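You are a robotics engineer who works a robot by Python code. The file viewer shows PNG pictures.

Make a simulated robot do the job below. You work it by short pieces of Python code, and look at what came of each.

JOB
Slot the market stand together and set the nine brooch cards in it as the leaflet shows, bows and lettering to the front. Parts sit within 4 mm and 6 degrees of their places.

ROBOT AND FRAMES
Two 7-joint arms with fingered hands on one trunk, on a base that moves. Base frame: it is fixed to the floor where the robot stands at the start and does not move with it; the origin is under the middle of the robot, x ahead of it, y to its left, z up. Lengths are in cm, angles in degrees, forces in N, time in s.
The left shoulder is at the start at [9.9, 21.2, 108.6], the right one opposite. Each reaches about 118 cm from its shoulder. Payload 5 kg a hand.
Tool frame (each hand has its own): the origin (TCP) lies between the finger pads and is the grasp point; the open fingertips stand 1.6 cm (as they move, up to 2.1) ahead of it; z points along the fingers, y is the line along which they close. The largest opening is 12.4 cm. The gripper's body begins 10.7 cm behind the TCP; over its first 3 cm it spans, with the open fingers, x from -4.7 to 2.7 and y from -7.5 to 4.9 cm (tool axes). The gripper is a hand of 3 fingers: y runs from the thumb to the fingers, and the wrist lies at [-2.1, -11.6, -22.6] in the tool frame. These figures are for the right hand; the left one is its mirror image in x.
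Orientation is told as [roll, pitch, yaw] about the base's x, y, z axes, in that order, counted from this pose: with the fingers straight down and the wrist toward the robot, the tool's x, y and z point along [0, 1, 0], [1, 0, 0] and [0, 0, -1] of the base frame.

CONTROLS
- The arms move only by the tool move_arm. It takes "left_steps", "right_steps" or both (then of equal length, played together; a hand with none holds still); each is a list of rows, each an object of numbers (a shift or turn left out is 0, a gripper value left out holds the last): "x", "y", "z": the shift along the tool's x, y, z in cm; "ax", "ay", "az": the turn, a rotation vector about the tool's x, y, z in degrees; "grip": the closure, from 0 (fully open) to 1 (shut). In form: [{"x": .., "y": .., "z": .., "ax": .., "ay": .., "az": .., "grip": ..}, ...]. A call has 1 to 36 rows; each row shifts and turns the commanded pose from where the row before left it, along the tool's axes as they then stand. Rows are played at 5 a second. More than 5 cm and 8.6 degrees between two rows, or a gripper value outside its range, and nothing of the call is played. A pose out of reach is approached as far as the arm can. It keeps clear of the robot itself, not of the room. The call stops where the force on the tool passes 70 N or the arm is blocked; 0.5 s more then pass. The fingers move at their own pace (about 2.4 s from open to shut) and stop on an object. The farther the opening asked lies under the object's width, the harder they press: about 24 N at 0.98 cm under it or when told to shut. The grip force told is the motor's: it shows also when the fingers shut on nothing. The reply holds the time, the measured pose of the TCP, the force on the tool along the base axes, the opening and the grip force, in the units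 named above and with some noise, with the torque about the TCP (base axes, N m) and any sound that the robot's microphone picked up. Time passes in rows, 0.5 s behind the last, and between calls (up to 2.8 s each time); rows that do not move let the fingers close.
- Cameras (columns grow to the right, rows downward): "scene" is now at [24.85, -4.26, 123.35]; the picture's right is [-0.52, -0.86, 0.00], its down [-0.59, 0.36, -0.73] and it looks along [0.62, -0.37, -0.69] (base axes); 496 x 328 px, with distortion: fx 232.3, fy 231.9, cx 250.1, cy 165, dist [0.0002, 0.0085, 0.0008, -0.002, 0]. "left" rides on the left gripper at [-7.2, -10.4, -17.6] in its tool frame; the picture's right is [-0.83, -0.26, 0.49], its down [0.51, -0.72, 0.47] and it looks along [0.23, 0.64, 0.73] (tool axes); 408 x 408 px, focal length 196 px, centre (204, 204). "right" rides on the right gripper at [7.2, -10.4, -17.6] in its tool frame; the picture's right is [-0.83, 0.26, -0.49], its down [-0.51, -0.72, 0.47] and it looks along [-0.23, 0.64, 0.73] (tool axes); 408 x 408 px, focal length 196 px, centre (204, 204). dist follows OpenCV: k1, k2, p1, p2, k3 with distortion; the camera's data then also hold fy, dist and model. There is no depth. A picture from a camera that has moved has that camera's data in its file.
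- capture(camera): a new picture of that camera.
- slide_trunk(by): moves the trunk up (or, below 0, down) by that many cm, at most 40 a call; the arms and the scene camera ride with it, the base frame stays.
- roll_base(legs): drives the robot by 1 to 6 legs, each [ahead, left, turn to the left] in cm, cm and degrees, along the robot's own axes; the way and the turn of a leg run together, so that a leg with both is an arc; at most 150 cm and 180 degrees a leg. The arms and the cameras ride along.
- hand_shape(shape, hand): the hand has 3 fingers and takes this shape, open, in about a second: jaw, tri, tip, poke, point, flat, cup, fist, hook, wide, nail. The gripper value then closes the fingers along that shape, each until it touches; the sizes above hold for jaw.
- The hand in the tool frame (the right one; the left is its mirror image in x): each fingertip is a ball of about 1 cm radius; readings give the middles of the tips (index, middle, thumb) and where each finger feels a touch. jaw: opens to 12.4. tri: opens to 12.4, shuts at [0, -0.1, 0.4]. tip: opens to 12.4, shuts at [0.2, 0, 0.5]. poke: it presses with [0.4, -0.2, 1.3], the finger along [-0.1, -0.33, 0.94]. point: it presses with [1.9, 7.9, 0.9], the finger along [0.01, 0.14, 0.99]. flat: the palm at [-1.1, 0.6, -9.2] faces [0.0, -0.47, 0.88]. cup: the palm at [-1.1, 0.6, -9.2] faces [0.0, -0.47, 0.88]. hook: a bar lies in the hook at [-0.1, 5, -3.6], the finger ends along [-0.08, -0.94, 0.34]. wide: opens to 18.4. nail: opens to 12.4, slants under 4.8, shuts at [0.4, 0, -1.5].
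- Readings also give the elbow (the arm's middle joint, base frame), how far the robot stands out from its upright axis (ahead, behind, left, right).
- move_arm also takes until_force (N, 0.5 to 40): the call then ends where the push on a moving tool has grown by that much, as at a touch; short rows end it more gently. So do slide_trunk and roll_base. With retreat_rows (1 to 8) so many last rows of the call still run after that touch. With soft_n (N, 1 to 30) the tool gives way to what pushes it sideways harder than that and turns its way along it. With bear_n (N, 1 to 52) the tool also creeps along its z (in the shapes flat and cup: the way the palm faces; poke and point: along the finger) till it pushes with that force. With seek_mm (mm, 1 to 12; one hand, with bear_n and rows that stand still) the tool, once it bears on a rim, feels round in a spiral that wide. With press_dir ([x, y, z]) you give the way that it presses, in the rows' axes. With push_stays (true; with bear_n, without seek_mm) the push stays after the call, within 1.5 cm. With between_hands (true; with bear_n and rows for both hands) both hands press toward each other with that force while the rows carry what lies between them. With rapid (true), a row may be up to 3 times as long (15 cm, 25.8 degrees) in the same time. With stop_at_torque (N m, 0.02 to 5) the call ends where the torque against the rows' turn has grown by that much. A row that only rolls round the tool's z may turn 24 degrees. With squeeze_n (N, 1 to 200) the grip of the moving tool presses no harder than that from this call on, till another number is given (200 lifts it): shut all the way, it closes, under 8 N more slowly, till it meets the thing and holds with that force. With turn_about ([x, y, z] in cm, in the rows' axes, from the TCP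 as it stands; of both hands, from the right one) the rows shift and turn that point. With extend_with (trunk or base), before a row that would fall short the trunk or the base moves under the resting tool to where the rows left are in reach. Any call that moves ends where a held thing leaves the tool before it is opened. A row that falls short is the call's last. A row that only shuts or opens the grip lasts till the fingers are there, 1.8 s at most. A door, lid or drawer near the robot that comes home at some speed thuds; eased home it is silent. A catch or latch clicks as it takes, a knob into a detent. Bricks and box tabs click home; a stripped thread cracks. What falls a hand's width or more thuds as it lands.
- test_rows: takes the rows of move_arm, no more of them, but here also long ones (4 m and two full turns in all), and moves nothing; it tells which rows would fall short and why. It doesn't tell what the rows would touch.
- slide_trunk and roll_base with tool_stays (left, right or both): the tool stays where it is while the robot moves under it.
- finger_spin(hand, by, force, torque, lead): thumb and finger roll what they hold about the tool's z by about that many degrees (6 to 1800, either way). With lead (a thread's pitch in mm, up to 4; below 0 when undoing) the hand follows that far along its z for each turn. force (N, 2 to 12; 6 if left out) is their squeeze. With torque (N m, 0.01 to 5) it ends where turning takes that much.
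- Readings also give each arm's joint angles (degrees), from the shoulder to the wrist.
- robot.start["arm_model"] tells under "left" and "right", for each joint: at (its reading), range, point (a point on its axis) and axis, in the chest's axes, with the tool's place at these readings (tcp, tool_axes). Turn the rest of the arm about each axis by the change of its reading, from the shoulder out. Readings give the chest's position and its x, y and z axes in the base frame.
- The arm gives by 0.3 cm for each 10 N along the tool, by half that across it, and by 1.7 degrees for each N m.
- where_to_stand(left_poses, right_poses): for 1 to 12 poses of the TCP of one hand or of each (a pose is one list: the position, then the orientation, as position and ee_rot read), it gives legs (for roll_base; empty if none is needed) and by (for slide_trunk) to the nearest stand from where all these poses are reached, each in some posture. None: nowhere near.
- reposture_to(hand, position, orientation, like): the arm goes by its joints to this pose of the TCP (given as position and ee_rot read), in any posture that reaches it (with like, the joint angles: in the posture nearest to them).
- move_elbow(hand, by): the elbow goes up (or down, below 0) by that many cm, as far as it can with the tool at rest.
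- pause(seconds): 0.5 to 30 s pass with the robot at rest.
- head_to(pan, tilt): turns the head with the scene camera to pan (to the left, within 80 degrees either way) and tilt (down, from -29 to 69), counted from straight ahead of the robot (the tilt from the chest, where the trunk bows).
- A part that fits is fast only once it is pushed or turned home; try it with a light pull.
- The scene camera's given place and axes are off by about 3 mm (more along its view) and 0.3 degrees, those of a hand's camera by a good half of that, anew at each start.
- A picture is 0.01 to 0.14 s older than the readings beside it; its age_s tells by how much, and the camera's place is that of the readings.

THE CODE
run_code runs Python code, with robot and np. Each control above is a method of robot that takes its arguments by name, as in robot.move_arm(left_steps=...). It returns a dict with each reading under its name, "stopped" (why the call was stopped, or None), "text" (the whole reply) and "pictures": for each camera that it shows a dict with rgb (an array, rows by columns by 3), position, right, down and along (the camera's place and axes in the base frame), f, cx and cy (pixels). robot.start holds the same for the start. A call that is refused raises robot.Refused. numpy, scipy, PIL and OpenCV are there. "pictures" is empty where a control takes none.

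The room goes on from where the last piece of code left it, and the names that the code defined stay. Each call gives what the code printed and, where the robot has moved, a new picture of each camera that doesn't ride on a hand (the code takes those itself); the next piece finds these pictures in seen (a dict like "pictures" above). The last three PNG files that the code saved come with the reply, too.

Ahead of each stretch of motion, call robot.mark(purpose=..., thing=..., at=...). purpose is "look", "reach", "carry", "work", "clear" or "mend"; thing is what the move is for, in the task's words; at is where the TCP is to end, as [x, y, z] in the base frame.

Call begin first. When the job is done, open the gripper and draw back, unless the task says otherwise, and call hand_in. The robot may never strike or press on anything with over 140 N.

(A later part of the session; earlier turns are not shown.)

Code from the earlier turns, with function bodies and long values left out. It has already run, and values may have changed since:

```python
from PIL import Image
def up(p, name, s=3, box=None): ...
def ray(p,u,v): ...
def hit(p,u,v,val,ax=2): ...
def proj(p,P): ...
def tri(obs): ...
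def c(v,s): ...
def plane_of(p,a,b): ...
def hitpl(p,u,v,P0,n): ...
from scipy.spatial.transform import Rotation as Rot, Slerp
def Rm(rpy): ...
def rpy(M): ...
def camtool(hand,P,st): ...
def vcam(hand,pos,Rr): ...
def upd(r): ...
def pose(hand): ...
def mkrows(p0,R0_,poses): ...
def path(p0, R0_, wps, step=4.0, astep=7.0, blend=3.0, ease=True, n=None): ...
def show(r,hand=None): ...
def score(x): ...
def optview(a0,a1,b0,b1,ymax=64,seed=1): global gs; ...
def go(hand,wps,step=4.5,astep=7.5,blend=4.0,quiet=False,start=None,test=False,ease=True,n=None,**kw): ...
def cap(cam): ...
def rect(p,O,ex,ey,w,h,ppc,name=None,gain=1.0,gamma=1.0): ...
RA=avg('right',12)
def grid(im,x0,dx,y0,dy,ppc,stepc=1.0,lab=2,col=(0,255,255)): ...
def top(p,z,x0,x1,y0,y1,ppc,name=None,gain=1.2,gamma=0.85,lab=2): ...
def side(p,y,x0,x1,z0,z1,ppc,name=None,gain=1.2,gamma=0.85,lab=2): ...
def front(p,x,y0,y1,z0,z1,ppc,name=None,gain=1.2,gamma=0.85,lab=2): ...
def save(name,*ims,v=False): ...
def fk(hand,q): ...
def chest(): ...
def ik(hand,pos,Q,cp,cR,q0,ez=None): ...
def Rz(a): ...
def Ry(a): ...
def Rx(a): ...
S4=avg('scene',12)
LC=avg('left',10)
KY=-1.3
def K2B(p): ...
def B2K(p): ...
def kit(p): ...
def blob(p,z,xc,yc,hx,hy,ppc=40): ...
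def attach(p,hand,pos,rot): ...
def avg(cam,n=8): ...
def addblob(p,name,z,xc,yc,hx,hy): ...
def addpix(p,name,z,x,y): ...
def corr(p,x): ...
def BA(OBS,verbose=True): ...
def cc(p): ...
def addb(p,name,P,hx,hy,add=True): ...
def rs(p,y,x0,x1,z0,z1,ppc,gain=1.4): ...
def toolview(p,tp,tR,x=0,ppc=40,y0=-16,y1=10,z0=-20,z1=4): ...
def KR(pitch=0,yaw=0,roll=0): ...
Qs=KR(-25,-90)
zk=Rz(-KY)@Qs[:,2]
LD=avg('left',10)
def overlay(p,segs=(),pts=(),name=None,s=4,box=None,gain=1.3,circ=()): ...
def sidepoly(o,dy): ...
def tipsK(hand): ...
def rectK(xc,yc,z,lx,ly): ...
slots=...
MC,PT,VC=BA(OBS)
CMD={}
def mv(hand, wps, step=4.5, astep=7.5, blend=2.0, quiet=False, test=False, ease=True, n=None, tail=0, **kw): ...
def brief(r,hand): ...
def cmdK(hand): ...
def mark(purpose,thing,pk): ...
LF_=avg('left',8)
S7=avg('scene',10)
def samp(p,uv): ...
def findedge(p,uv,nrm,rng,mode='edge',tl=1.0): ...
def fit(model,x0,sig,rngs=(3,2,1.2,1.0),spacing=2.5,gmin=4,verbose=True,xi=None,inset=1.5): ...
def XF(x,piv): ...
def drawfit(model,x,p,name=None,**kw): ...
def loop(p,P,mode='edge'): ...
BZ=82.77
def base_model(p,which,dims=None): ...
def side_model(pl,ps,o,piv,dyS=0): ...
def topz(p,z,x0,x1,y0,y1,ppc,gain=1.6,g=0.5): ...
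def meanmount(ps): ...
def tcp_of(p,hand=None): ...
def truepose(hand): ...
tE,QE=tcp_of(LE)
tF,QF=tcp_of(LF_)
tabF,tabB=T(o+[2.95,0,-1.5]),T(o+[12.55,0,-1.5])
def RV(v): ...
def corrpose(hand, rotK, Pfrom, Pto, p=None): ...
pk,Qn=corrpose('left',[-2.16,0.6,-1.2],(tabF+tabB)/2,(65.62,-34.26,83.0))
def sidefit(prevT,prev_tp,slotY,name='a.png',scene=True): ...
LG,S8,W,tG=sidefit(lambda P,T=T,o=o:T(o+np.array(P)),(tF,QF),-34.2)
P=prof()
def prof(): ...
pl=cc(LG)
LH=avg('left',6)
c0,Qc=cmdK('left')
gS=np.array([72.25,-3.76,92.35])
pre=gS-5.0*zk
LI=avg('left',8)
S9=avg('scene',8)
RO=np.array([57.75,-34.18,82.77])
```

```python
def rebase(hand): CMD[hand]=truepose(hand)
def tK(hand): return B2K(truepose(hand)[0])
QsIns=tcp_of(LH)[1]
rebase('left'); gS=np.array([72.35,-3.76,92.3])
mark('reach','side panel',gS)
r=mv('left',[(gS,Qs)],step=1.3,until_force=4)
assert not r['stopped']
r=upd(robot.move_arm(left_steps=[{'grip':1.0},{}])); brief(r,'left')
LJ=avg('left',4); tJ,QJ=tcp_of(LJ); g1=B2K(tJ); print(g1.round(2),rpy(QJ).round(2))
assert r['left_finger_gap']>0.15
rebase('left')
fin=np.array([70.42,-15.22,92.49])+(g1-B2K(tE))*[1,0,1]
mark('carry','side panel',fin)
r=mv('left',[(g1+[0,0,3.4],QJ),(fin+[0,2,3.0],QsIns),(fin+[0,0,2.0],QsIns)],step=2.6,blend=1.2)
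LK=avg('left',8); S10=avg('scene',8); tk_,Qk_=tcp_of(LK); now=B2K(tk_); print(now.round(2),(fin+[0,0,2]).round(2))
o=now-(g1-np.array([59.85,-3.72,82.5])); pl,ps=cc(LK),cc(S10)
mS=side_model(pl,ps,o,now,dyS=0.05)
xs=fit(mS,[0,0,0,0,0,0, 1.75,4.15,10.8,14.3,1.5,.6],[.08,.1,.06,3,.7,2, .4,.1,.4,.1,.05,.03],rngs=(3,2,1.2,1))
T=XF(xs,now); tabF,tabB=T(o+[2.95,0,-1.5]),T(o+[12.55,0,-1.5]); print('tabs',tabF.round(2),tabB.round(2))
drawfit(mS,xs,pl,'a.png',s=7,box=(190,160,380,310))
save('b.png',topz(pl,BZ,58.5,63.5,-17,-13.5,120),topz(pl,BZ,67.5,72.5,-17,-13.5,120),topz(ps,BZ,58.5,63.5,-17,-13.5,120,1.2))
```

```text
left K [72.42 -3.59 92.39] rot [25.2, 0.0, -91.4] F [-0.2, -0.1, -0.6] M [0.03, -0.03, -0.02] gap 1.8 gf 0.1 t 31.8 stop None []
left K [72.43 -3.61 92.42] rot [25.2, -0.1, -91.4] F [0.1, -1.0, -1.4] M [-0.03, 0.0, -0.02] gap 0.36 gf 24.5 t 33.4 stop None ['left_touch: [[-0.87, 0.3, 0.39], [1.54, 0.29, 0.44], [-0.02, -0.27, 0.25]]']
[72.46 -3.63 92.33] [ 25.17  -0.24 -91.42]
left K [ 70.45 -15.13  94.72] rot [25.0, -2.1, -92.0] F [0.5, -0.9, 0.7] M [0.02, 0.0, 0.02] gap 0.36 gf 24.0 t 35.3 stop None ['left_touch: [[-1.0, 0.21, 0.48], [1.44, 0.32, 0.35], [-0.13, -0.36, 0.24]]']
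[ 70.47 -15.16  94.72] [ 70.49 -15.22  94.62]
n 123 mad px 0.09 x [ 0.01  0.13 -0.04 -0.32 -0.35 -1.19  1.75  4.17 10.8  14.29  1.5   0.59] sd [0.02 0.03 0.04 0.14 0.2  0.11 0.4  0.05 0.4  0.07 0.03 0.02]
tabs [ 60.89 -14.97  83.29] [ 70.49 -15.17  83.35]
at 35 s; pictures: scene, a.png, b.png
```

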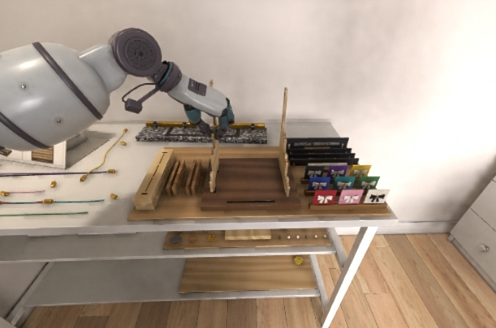

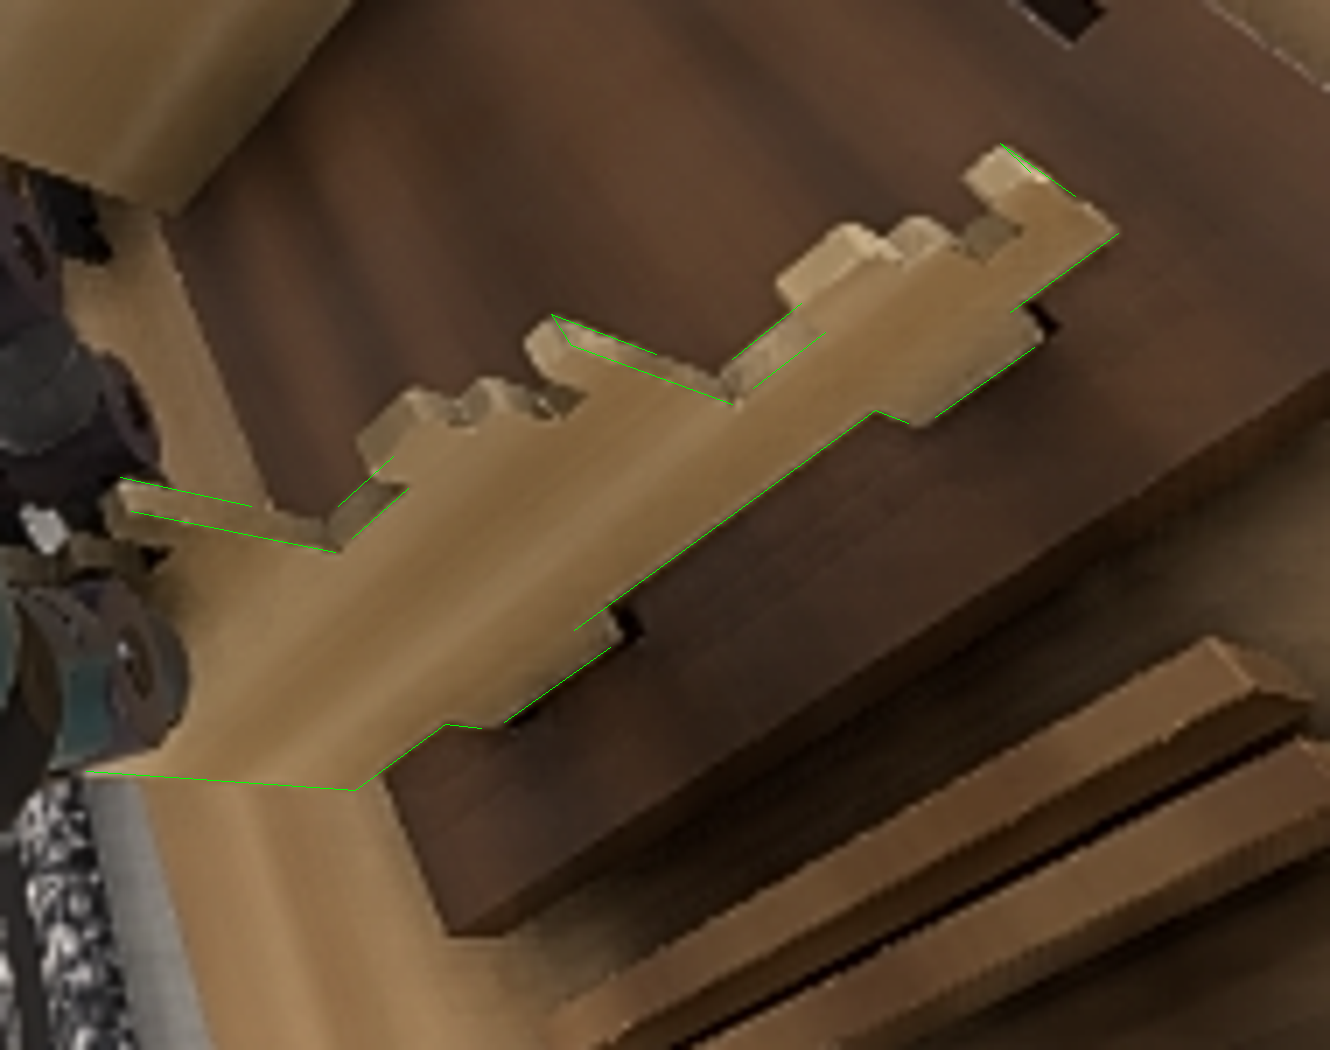

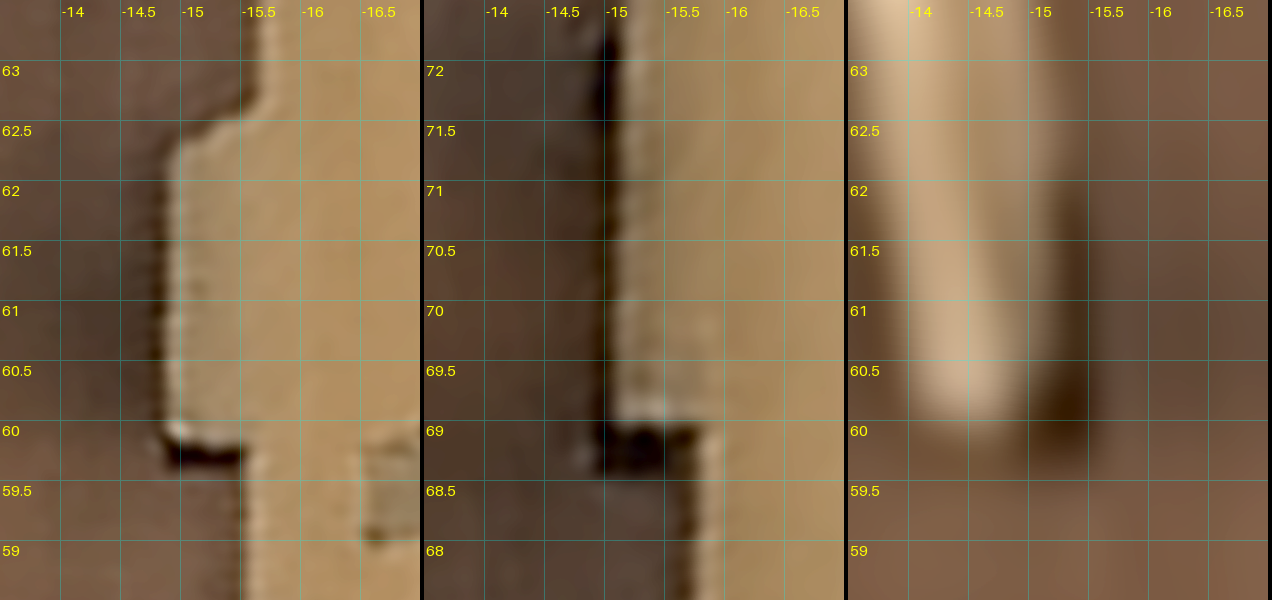

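```python
rebase('left')
pk,Qn=corrpose('left',[0.3,0.1,1.05],(tabF+tabB)/2,(65.66,-15.22,83.05))
r=mv('left',[(pk,Qn)],step=1.0,n=2)
LK2,_,W,tK2=sidefit(lambda P,T=T,o=o:T(o+np.array(P)),(tk_,Qk_),0,scene=False)
tf,tb=W([2.95,0,-1.5]),W([12.55,0,-1.5]); print(tf.round(2),tb.round(2))
pl=cc(LK2); save('b.png',topz(pl,BZ,58.5,63.5,-17,-13.5,120),topz(pl,BZ,67.5,72.5,-17,-13.5,120))
d=np.array([65.67,-15.23,0])-(tf+tb)/2*[1,1,0]; print(d)
if np.abs(d).max()<0.2 and abs(tf[1]-tb[1])<0.1:
    c0,Qc=cmdK('left'); dz=81.27-(tf[2]+tb[2])/2-0.2
    r=mv('left',[(c0+d*0.8,Qc),(c0+d*0.8+[0,0,-0.5],Qc),(c0+d*0.8+[0,0,dz],Qc)],step=0.25,blend=0,ease=False,until_force=4)
    print(tK('left').round(2),B2K(tK2[0]).round(2))
    LH2=avg('left',6); up(LH2,'a.png',7,(200,160,380,310))
```

```text
left K [ 70.57 -15.32  94.29] rot [25.0, -1.8, -91.3] F [-0.2, -0.5, -0.2] M [0.03, -0.01, -0.01] gap 0.36 gf 24.3 t 36.1 stop None ['left_touch: [[-1.06, 0.15, 0.39], [1.55, 0.31, 0.33], [-0.15, -0.29, 0.3]]']
[ 61.01 -15.23  82.97] [ 70.61 -15.28  83.03]
[-0.14452331  0.02680296  0.        ]
left K [ 70.41 -15.27  92.75] rot [25.1, -1.6, -91.2] F [0.4, -0.1, 1.0] M [0.01, -0.02, 0.05] gap 0.32 gf 24.2 t 38.6 stop stopped in row 9 (left hand): the force on the tool changed by as much as was asked; the commanded pose now lies on the row's line, as far along as the tool got ['left_touch: [[-1.03, 0.24, 0.4], [1.5, 0.32, 0.51], [-0.13, -0.29, 0.3]]', "stopped in row 9 (left hand): the force on the tool changed by as much as was asked; the commanded pose now lies on the row's line, as far along as the tool got"]
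[ 70.4  -15.37  92.48] [ 70.59 -15.35  94.4 ]
at 39 s; pictures: scene, b.png, a.png
```

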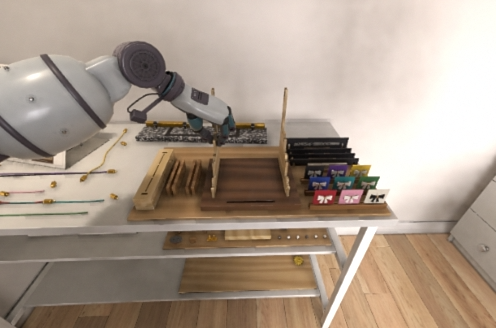

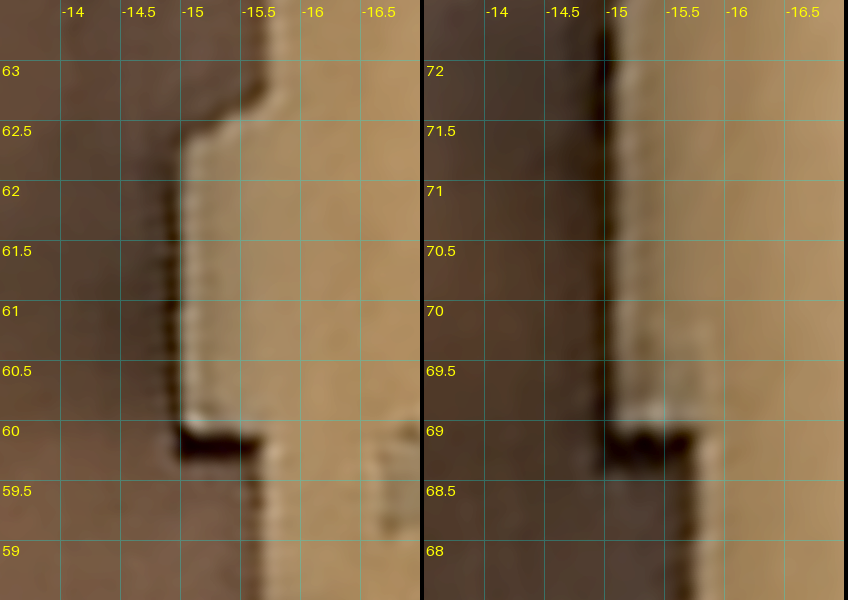

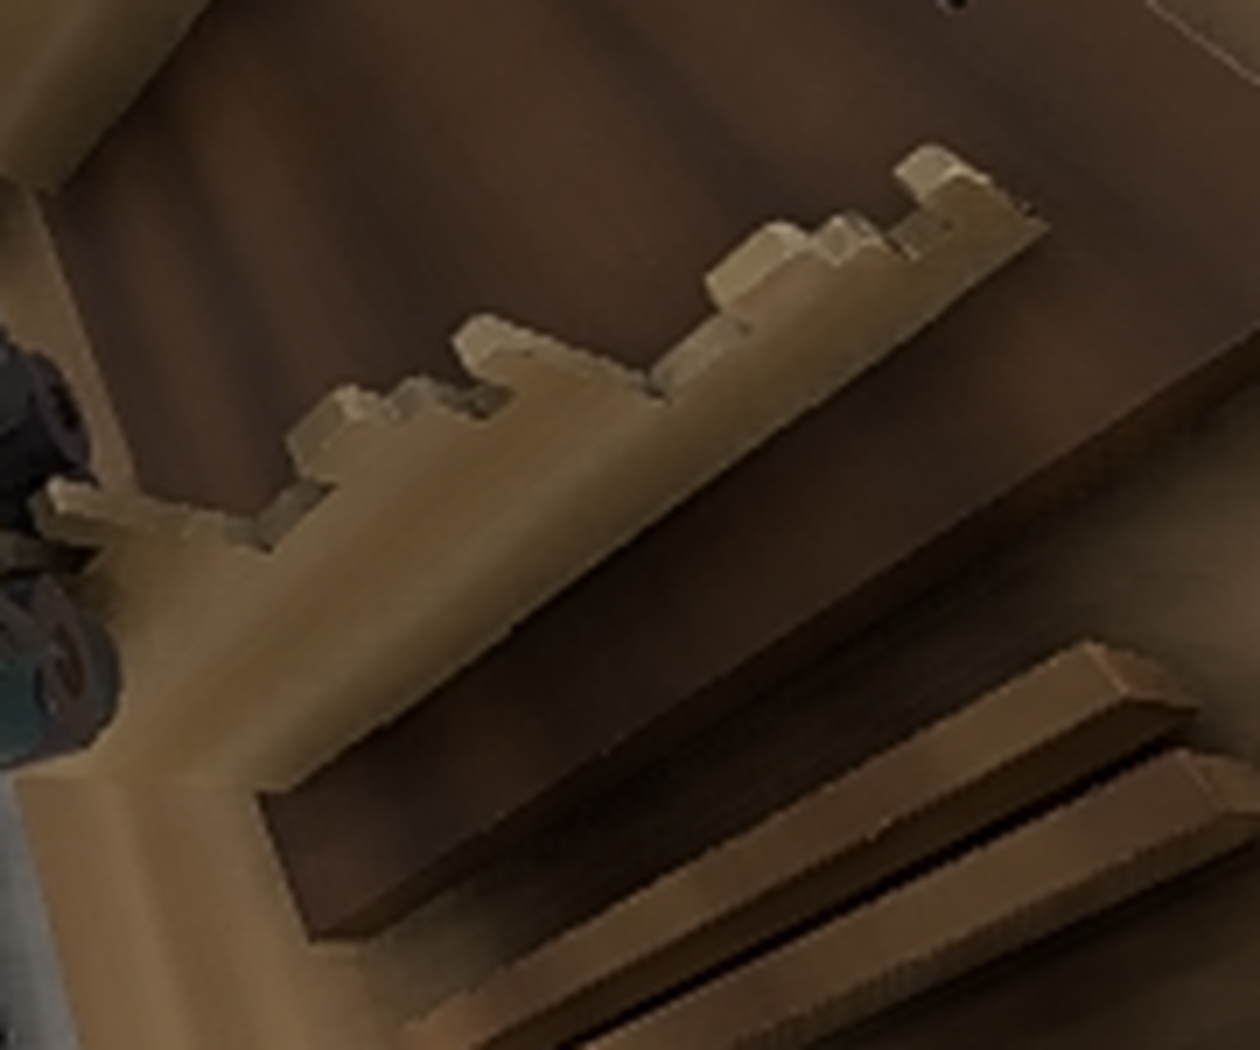

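```python
def sv(p,y,x0,x1,z0,z1,ppc,gain=2.2,gamma=0.6): return side(cc(p),y,x0,x1,z0,z1,ppc,None,gain,gamma,lab=1)
save('a.png',sv(LC,-37.5,66,86,79,88,70),sv(LD,-37.5,66,86,79,88,70),v=True)
save('b.png',top(cc(S4),83.5,52,86,-61,-35,27,None,1.5,0.6),top(cc(RA),83.5,52,86,-61,-35,27,None,1.8,0.6))
Image.fromarray((255*np.clip(np.array(Image.fromarray(LG['rgb'][100:280,170:380]).resize((1470,1260),Image.LANCZOS))/255.*1.8,0,1)**0.6).astype(np.uint8)).save('c.png')
```

```text
at 39 s; pictures: a.png, b.png, c.png
```

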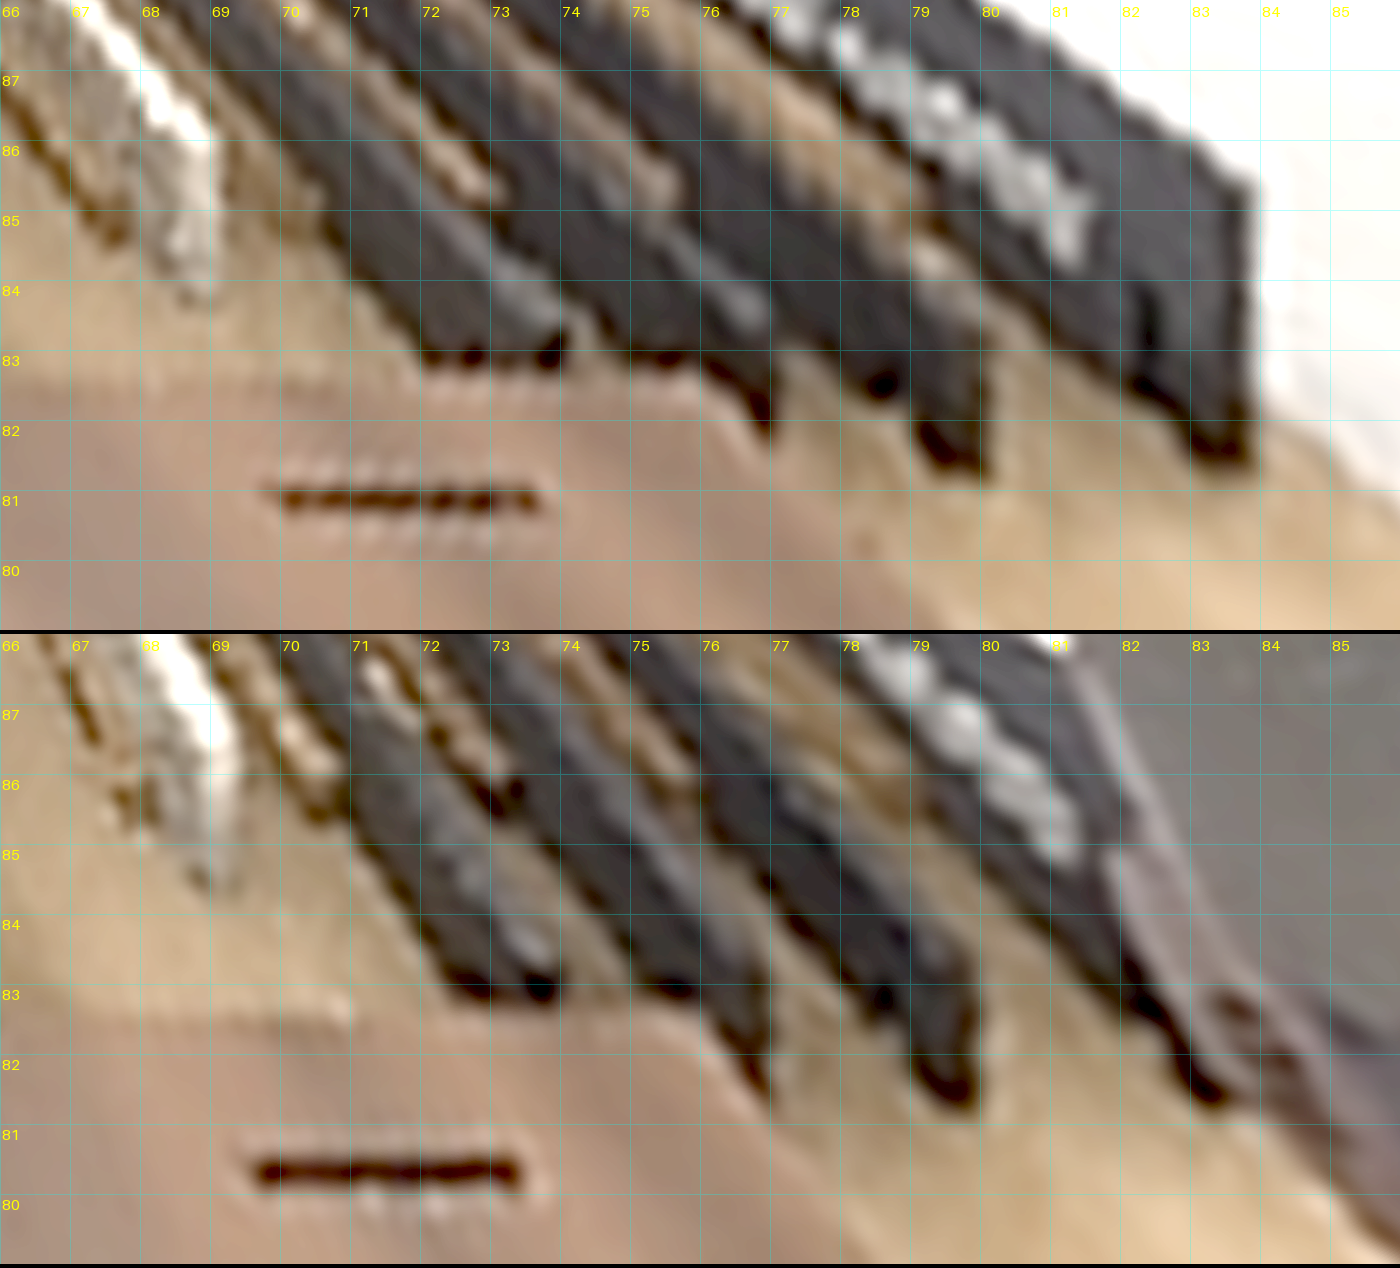

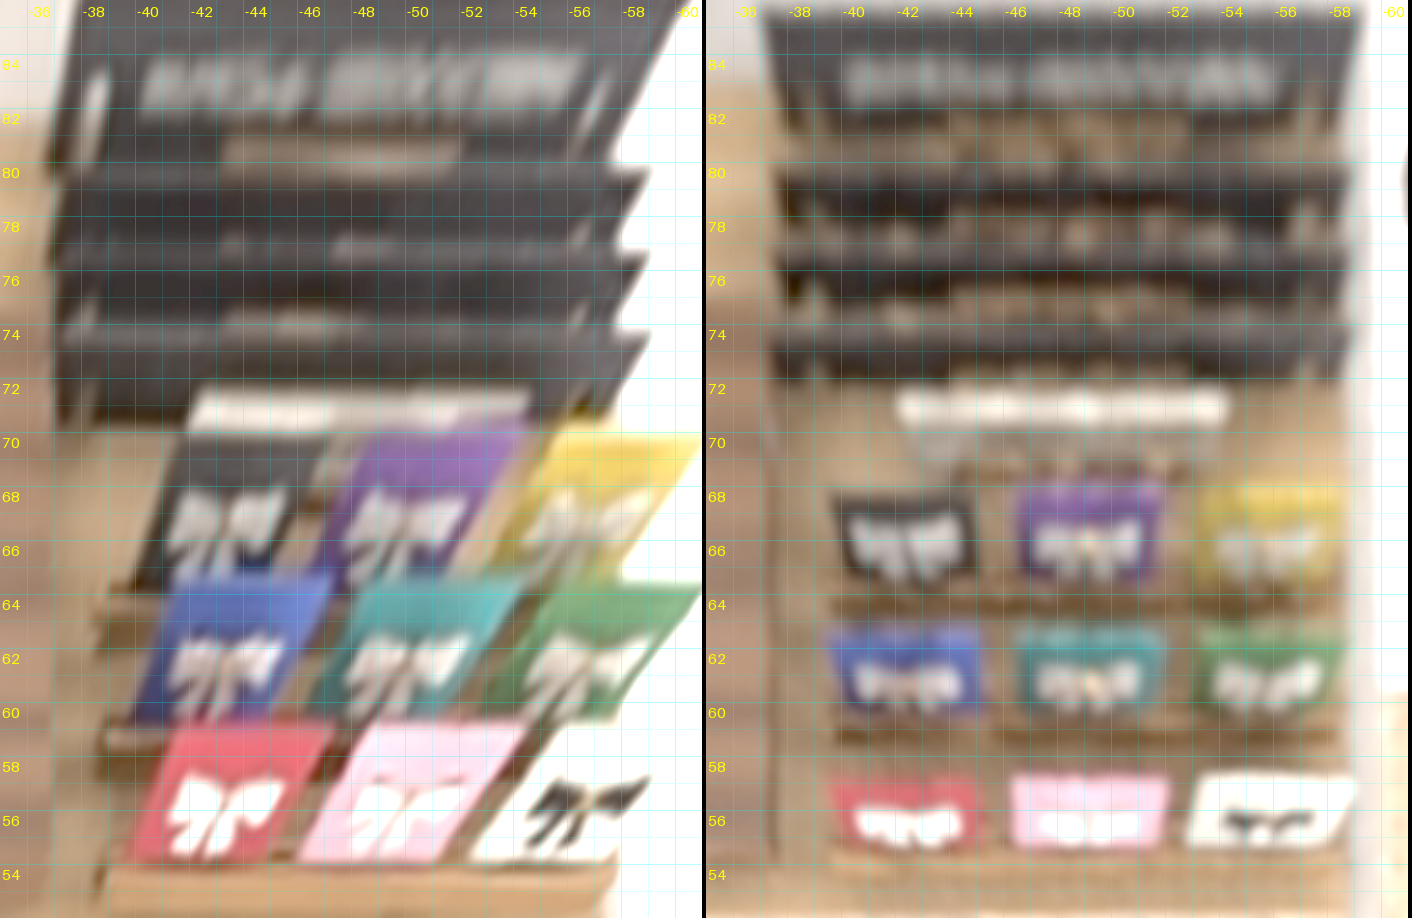

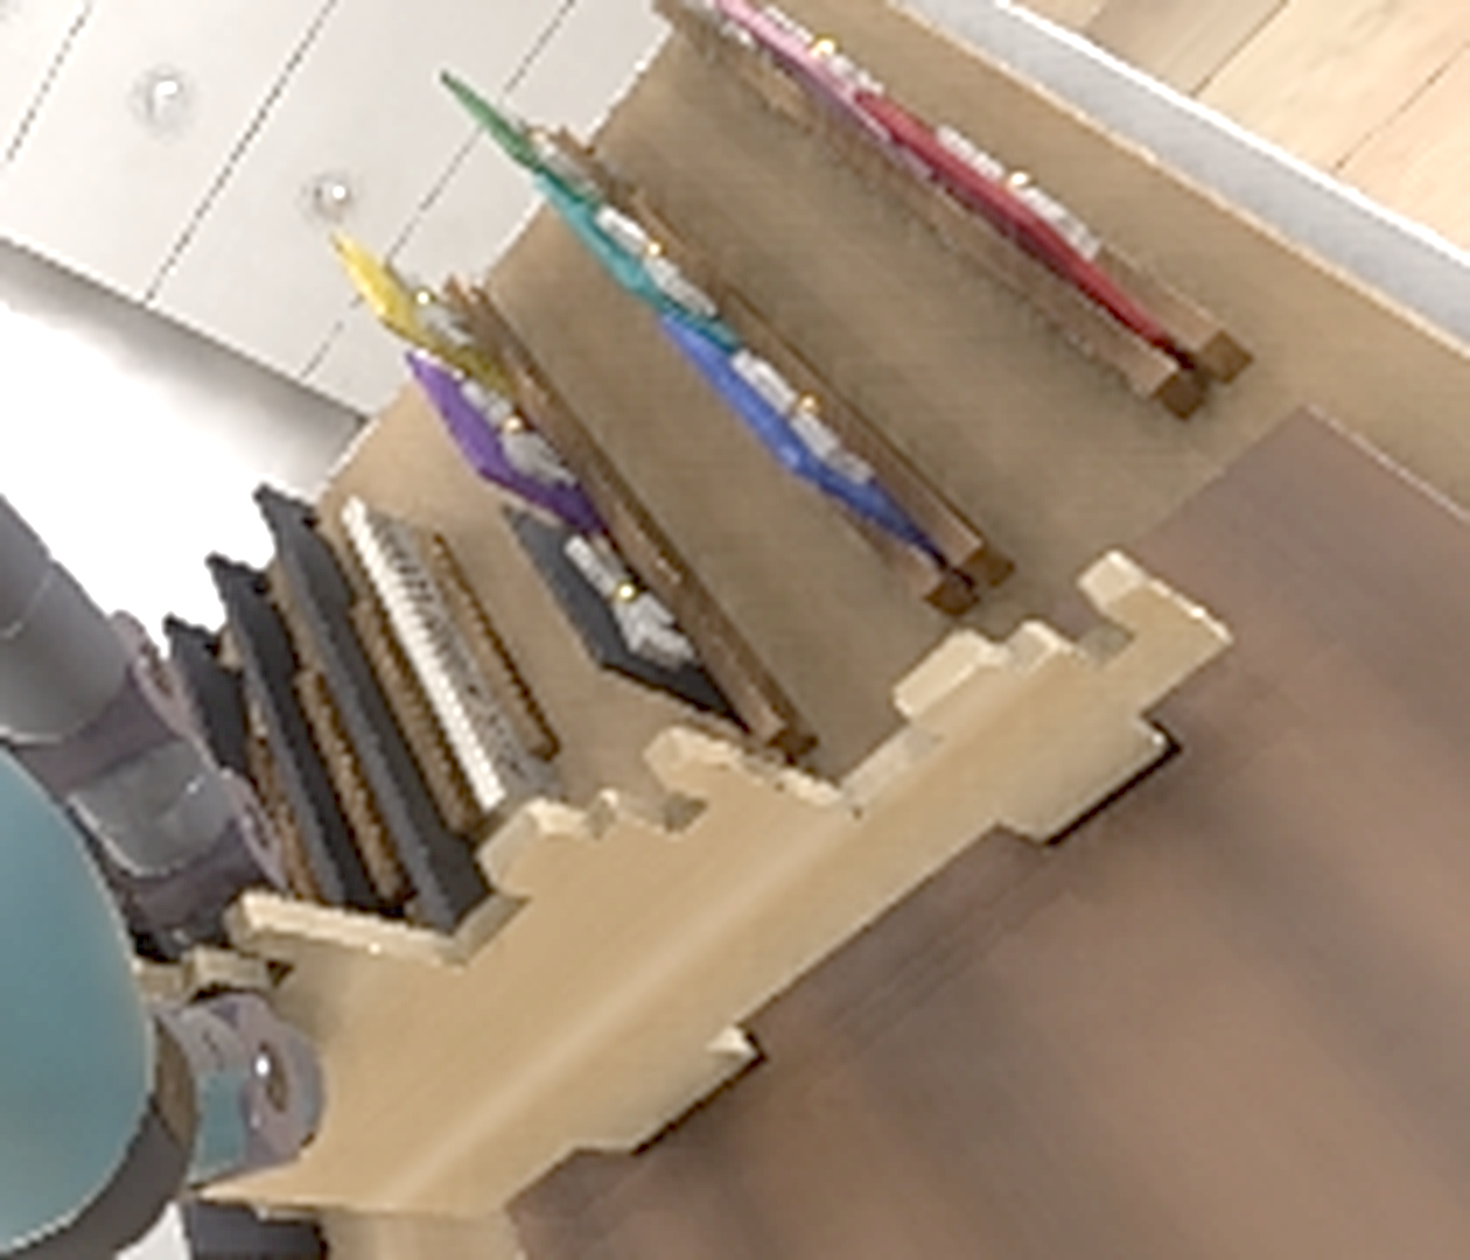

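```python
def toolview(p,tp,tR,x=0,ppc=40,y0=-16,y1=10,z0=-20,z1=4,gain=1.2,gamma=0.8):
    im=rect(corr(p,MC[p['hand']]),tp+tR@np.array([x,y0,z0]),tR[:,1],tR[:,2],y1-y0,z1-z0,ppc,None,gain,gamma); return grid(im,y0,1,z0,1,ppc,lab=1)
a=toolview(LD,*tcp_of(LD),-1.65,60,-4,8,-9,3,2.0,0.6); b=toolview(LC,*tcp_of(LC),-1.65,60,-4,8,-9,3,2.0,0.6)
save('a.png',a,b)
save('b.png',toolview(S7,*tcp_of(LF_),0,50,-7,8,-12,3,1.6,0.6),toolview(S10,*tcp_of(LK),0,50,-7,8,-12,3,1.6,0.6))
for S_,L_ in ((S7,LF_),(S10,LK)): t,Q=tcp_of(L_); print(Q.T@(S_['position']-t))
```

```text
[-38.04902299 -11.01046686 -50.64730371]
[-38.46189188  10.00782783 -49.9892552 ]
at 39 s; pictures: a.png, b.png
```

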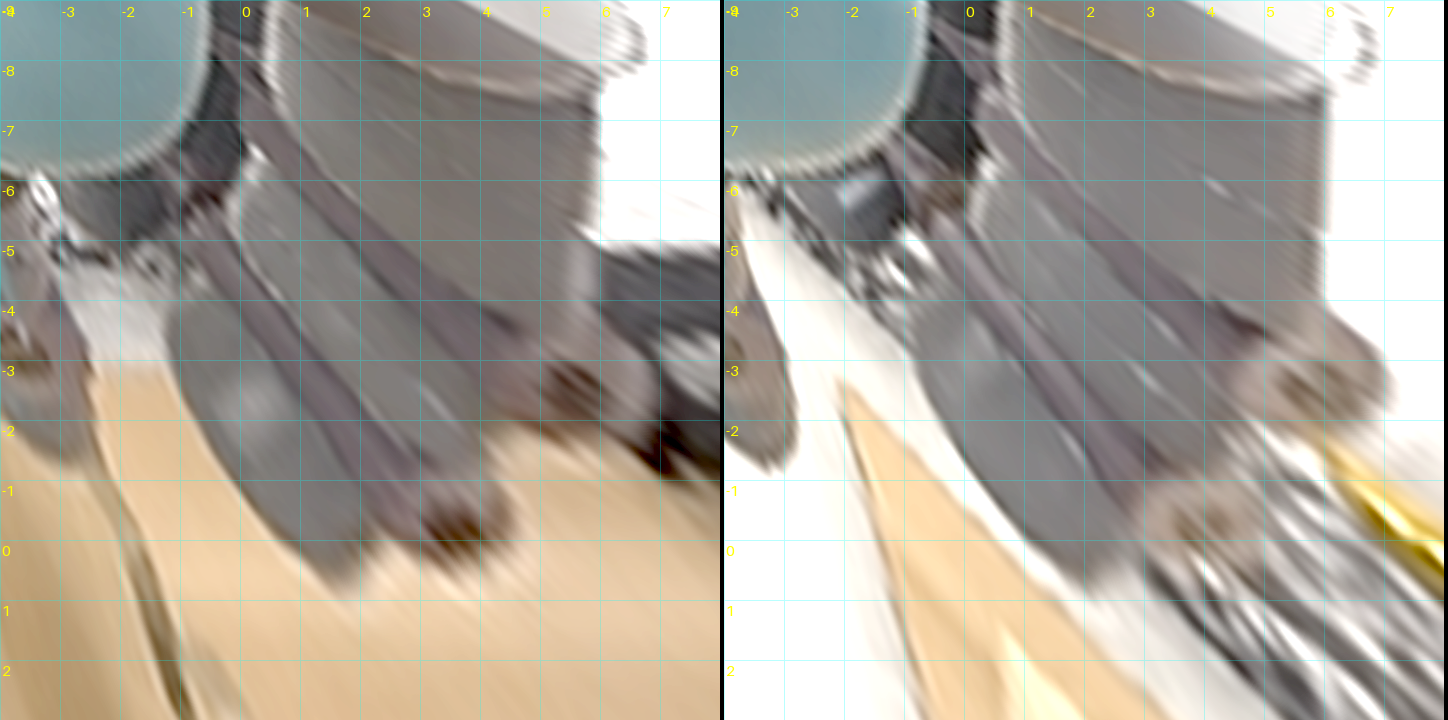

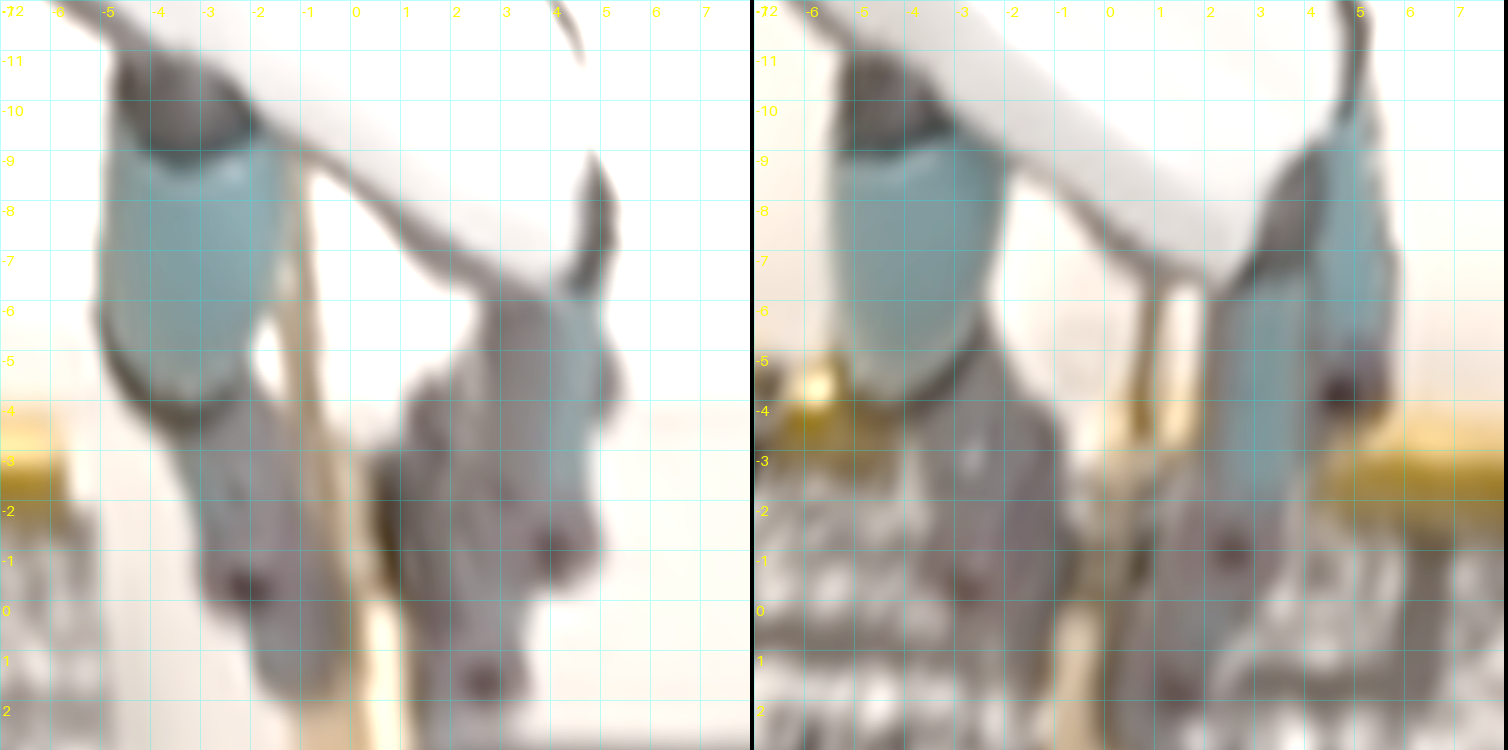

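```python
def mv2(wl,wr,step=4.5,astep=7.5,blend=2.0,test=False,**kw):
    H={'left':wl,'right':wr}; st={h:(CMD.get(h) or pose(h)) for h in H}
    W={h:[(K2B(a[0]),)+tuple(a[1:]) for a in H[h]] for h in H}
    ps={h:path(*st[h],W[h],step=step,astep=astep,blend=blend) for h in H}; N=max(len(v) for v in ps.values())
    for h in H:
        if len(ps[h])<N:
            k=min(N,int(len(ps[h])*1.3)); q=path(*st[h],W[h],step=step,astep=astep,blend=blend,n=k); ps[h]=q+[q[-1]]*(N-k)
    rows={h+'_steps':mkrows(*st[h],ps[h]) for h in H}
    if test: t=robot.test_rows(**rows)['text']; print(N,t[:600]); return t
    r=upd(robot.move_arm(**rows,**kw))
    for h in H:
        CMD[h]=(ps[h][-1][0],ps[h][-1][1]) if not r['stopped'] else pose(h); brief(r,h)
    return r
rebase('left'); rebase('right'); c0,Qc=cmdK('left')
wl=[(c0-5.8*zk,Qc),(np.array([67.5,-6,97.0]),KR(-20,-90)),(np.array([68.0,1.8,90.5]),KR(0,-90),0.55)]
QR=KR(-5,0)
wr=[(np.array([66,-50,96]),QR,0.925),(np.array([73.3,-47.9,88.0]),QR,0.925)]
t=mv2(wl,wr,blend=2.5,test=True)
if 'every row' in t:
    mark('clear','side panel',c0-5.8*zk)
    r=upd(robot.move_arm(left_steps=[{'grip':0.86}]))
    mark('reach','riser',wr[-1][0])
    r=mv2(wl,wr,blend=2.5); print(r['right_fingertips'],r['right_joint angles'],r['right_elbow'])
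    RC=avg('right',10); LM=avg('left',10); S11=avg('scene',10)
    print(B2K(tcp_of(RC)[0]).round(2),rpy(tcp_of(RC)[1]).round(2))
    up(RC,'a.png',3.5); up(LM,'b.png',3.5)
```

```text
14 every row is in reach
left fingertips at the last pose, as now bent (base frame): [[67.5, 0.9, 90.3], [70.0, 0.8, 90.3], [68.4, 2.9, 90.4]]
right fingertips at the last pose, as now bent (base frame): [[79.8, -47.3, 88.1], [79.8, -49.8, 88.1], [65.5, -47.9, 87.1]]
left K [67.88  1.89 90.8 ] rot [-0.1, 0.0, -91.3] F [-0.7, -1.4, -1.5] M [0.04, 0.0, 0.0] gap 5.46 gf 0.1 t 43.5 stop None []
right K [ 73.18 -47.82  88.02] rot [-0.1, -4.9, -1.2] F [-0.6, 0.7, 0.1] M [0.0, 0.0, 0.02] gap 0.8 gf 0.2 t 43.5 stop None []
[[0.82, 1.42, 0.51], [-1.53, 1.4, 0.53], [0.05, -1.59, 0.38]] [-25.7, 129.0, 54.0, 105.0, 63.4, -49.9, 68.1] [27.51, -77.9, 121.62]
[ 73.2  -47.76  88.11] [ 0.06 -4.76 -1.36]
at 43 s; pictures: scene, a.png, b.png
```

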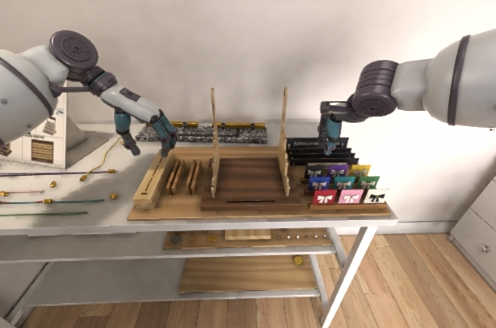

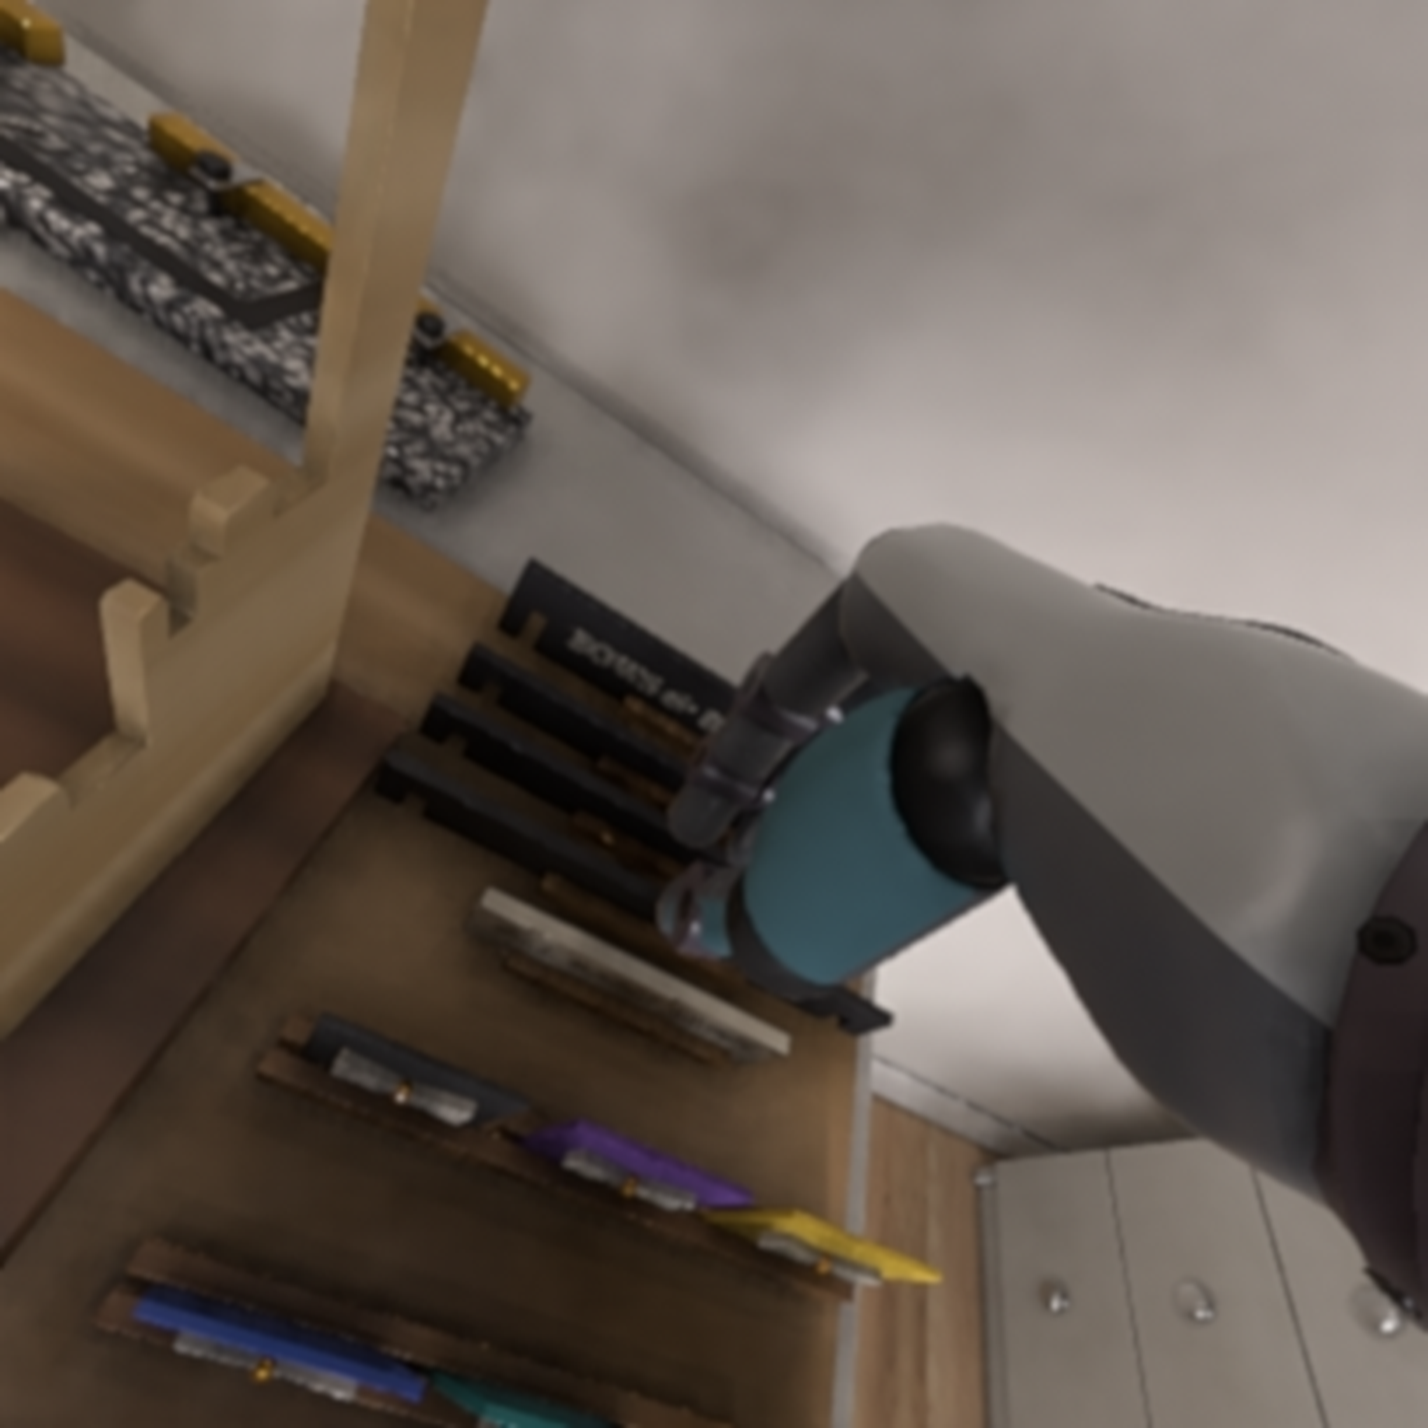

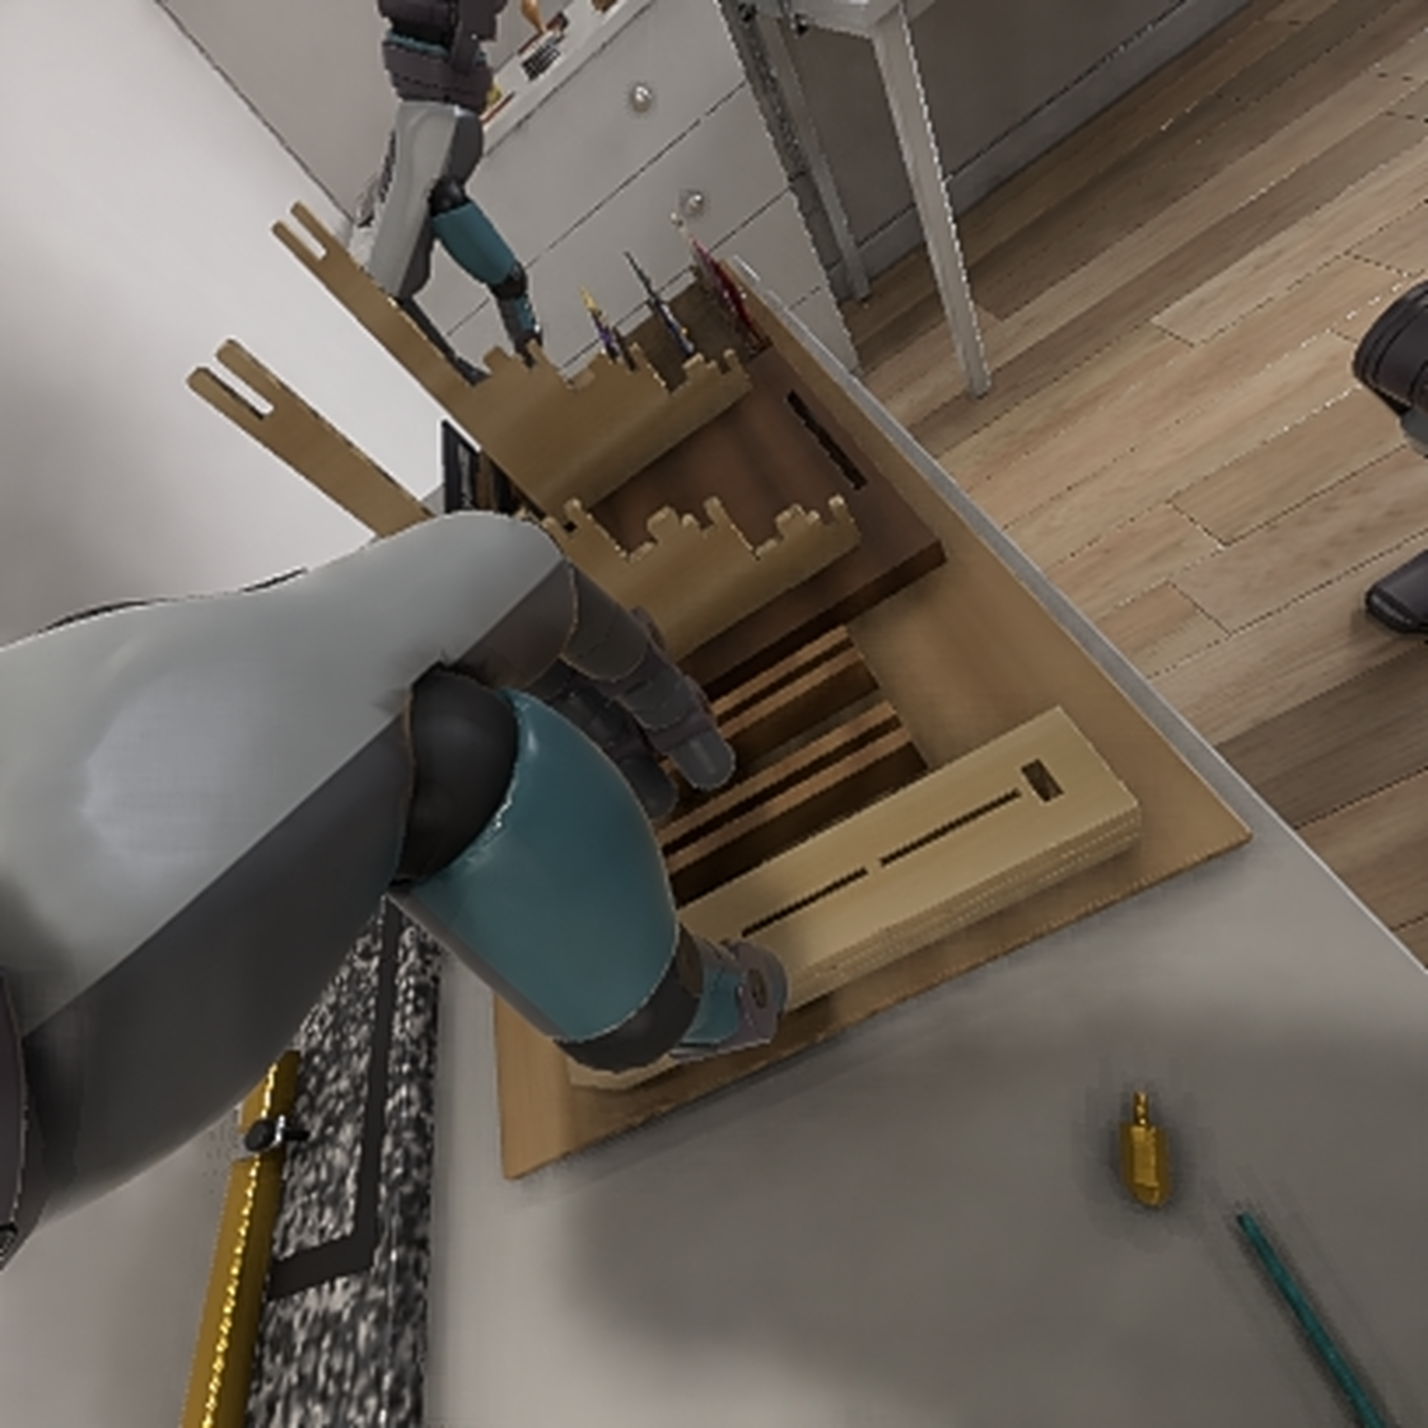

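```python
def bright(p,gain=2.0,gamma=0.6):
    q=dict(p); q['rgb']=(255*np.clip(p['rgb']/255.*gain,0,1)**gamma).astype(np.uint8); q.pop('_f',None); return q
def boxw(xc,yc,z0,z1,lx,ly):
    a=rectK(xc,yc,z1,lx,ly); b=rectK(xc,yc,z0,lx,ly); return [a,b]+[np.array([a[i],b[i]]) for i in range(4)]
pR=cc(RC)
save('a.png',top(pR,83.4,68,86,-60,-35,60,None,2.2,0.6,lab=1))
save('b.png',front(pR,73.33,-60,-35,79.5,85,60,None,2.4,0.6,lab=1),front(pR,76.33,-60,-35,79.5,85,60,None,2.4,0.6,lab=1),front(pR,83.1,-60,-35,79.5,87,60,None,2.4,0.6,lab=1),v=True)
overlay(bright(pR,1.5,.8),[sidepoly(RO,-.28),rectK(65.3,-24.68,BZ,20.85,25)],name='c.png',s=5,box=(0,60,260,380),gain=1,circ=[(t,.85) for t in tipsK('right')]);
```

```text
at 43 s; pictures: a.png, b.png, c.png
```

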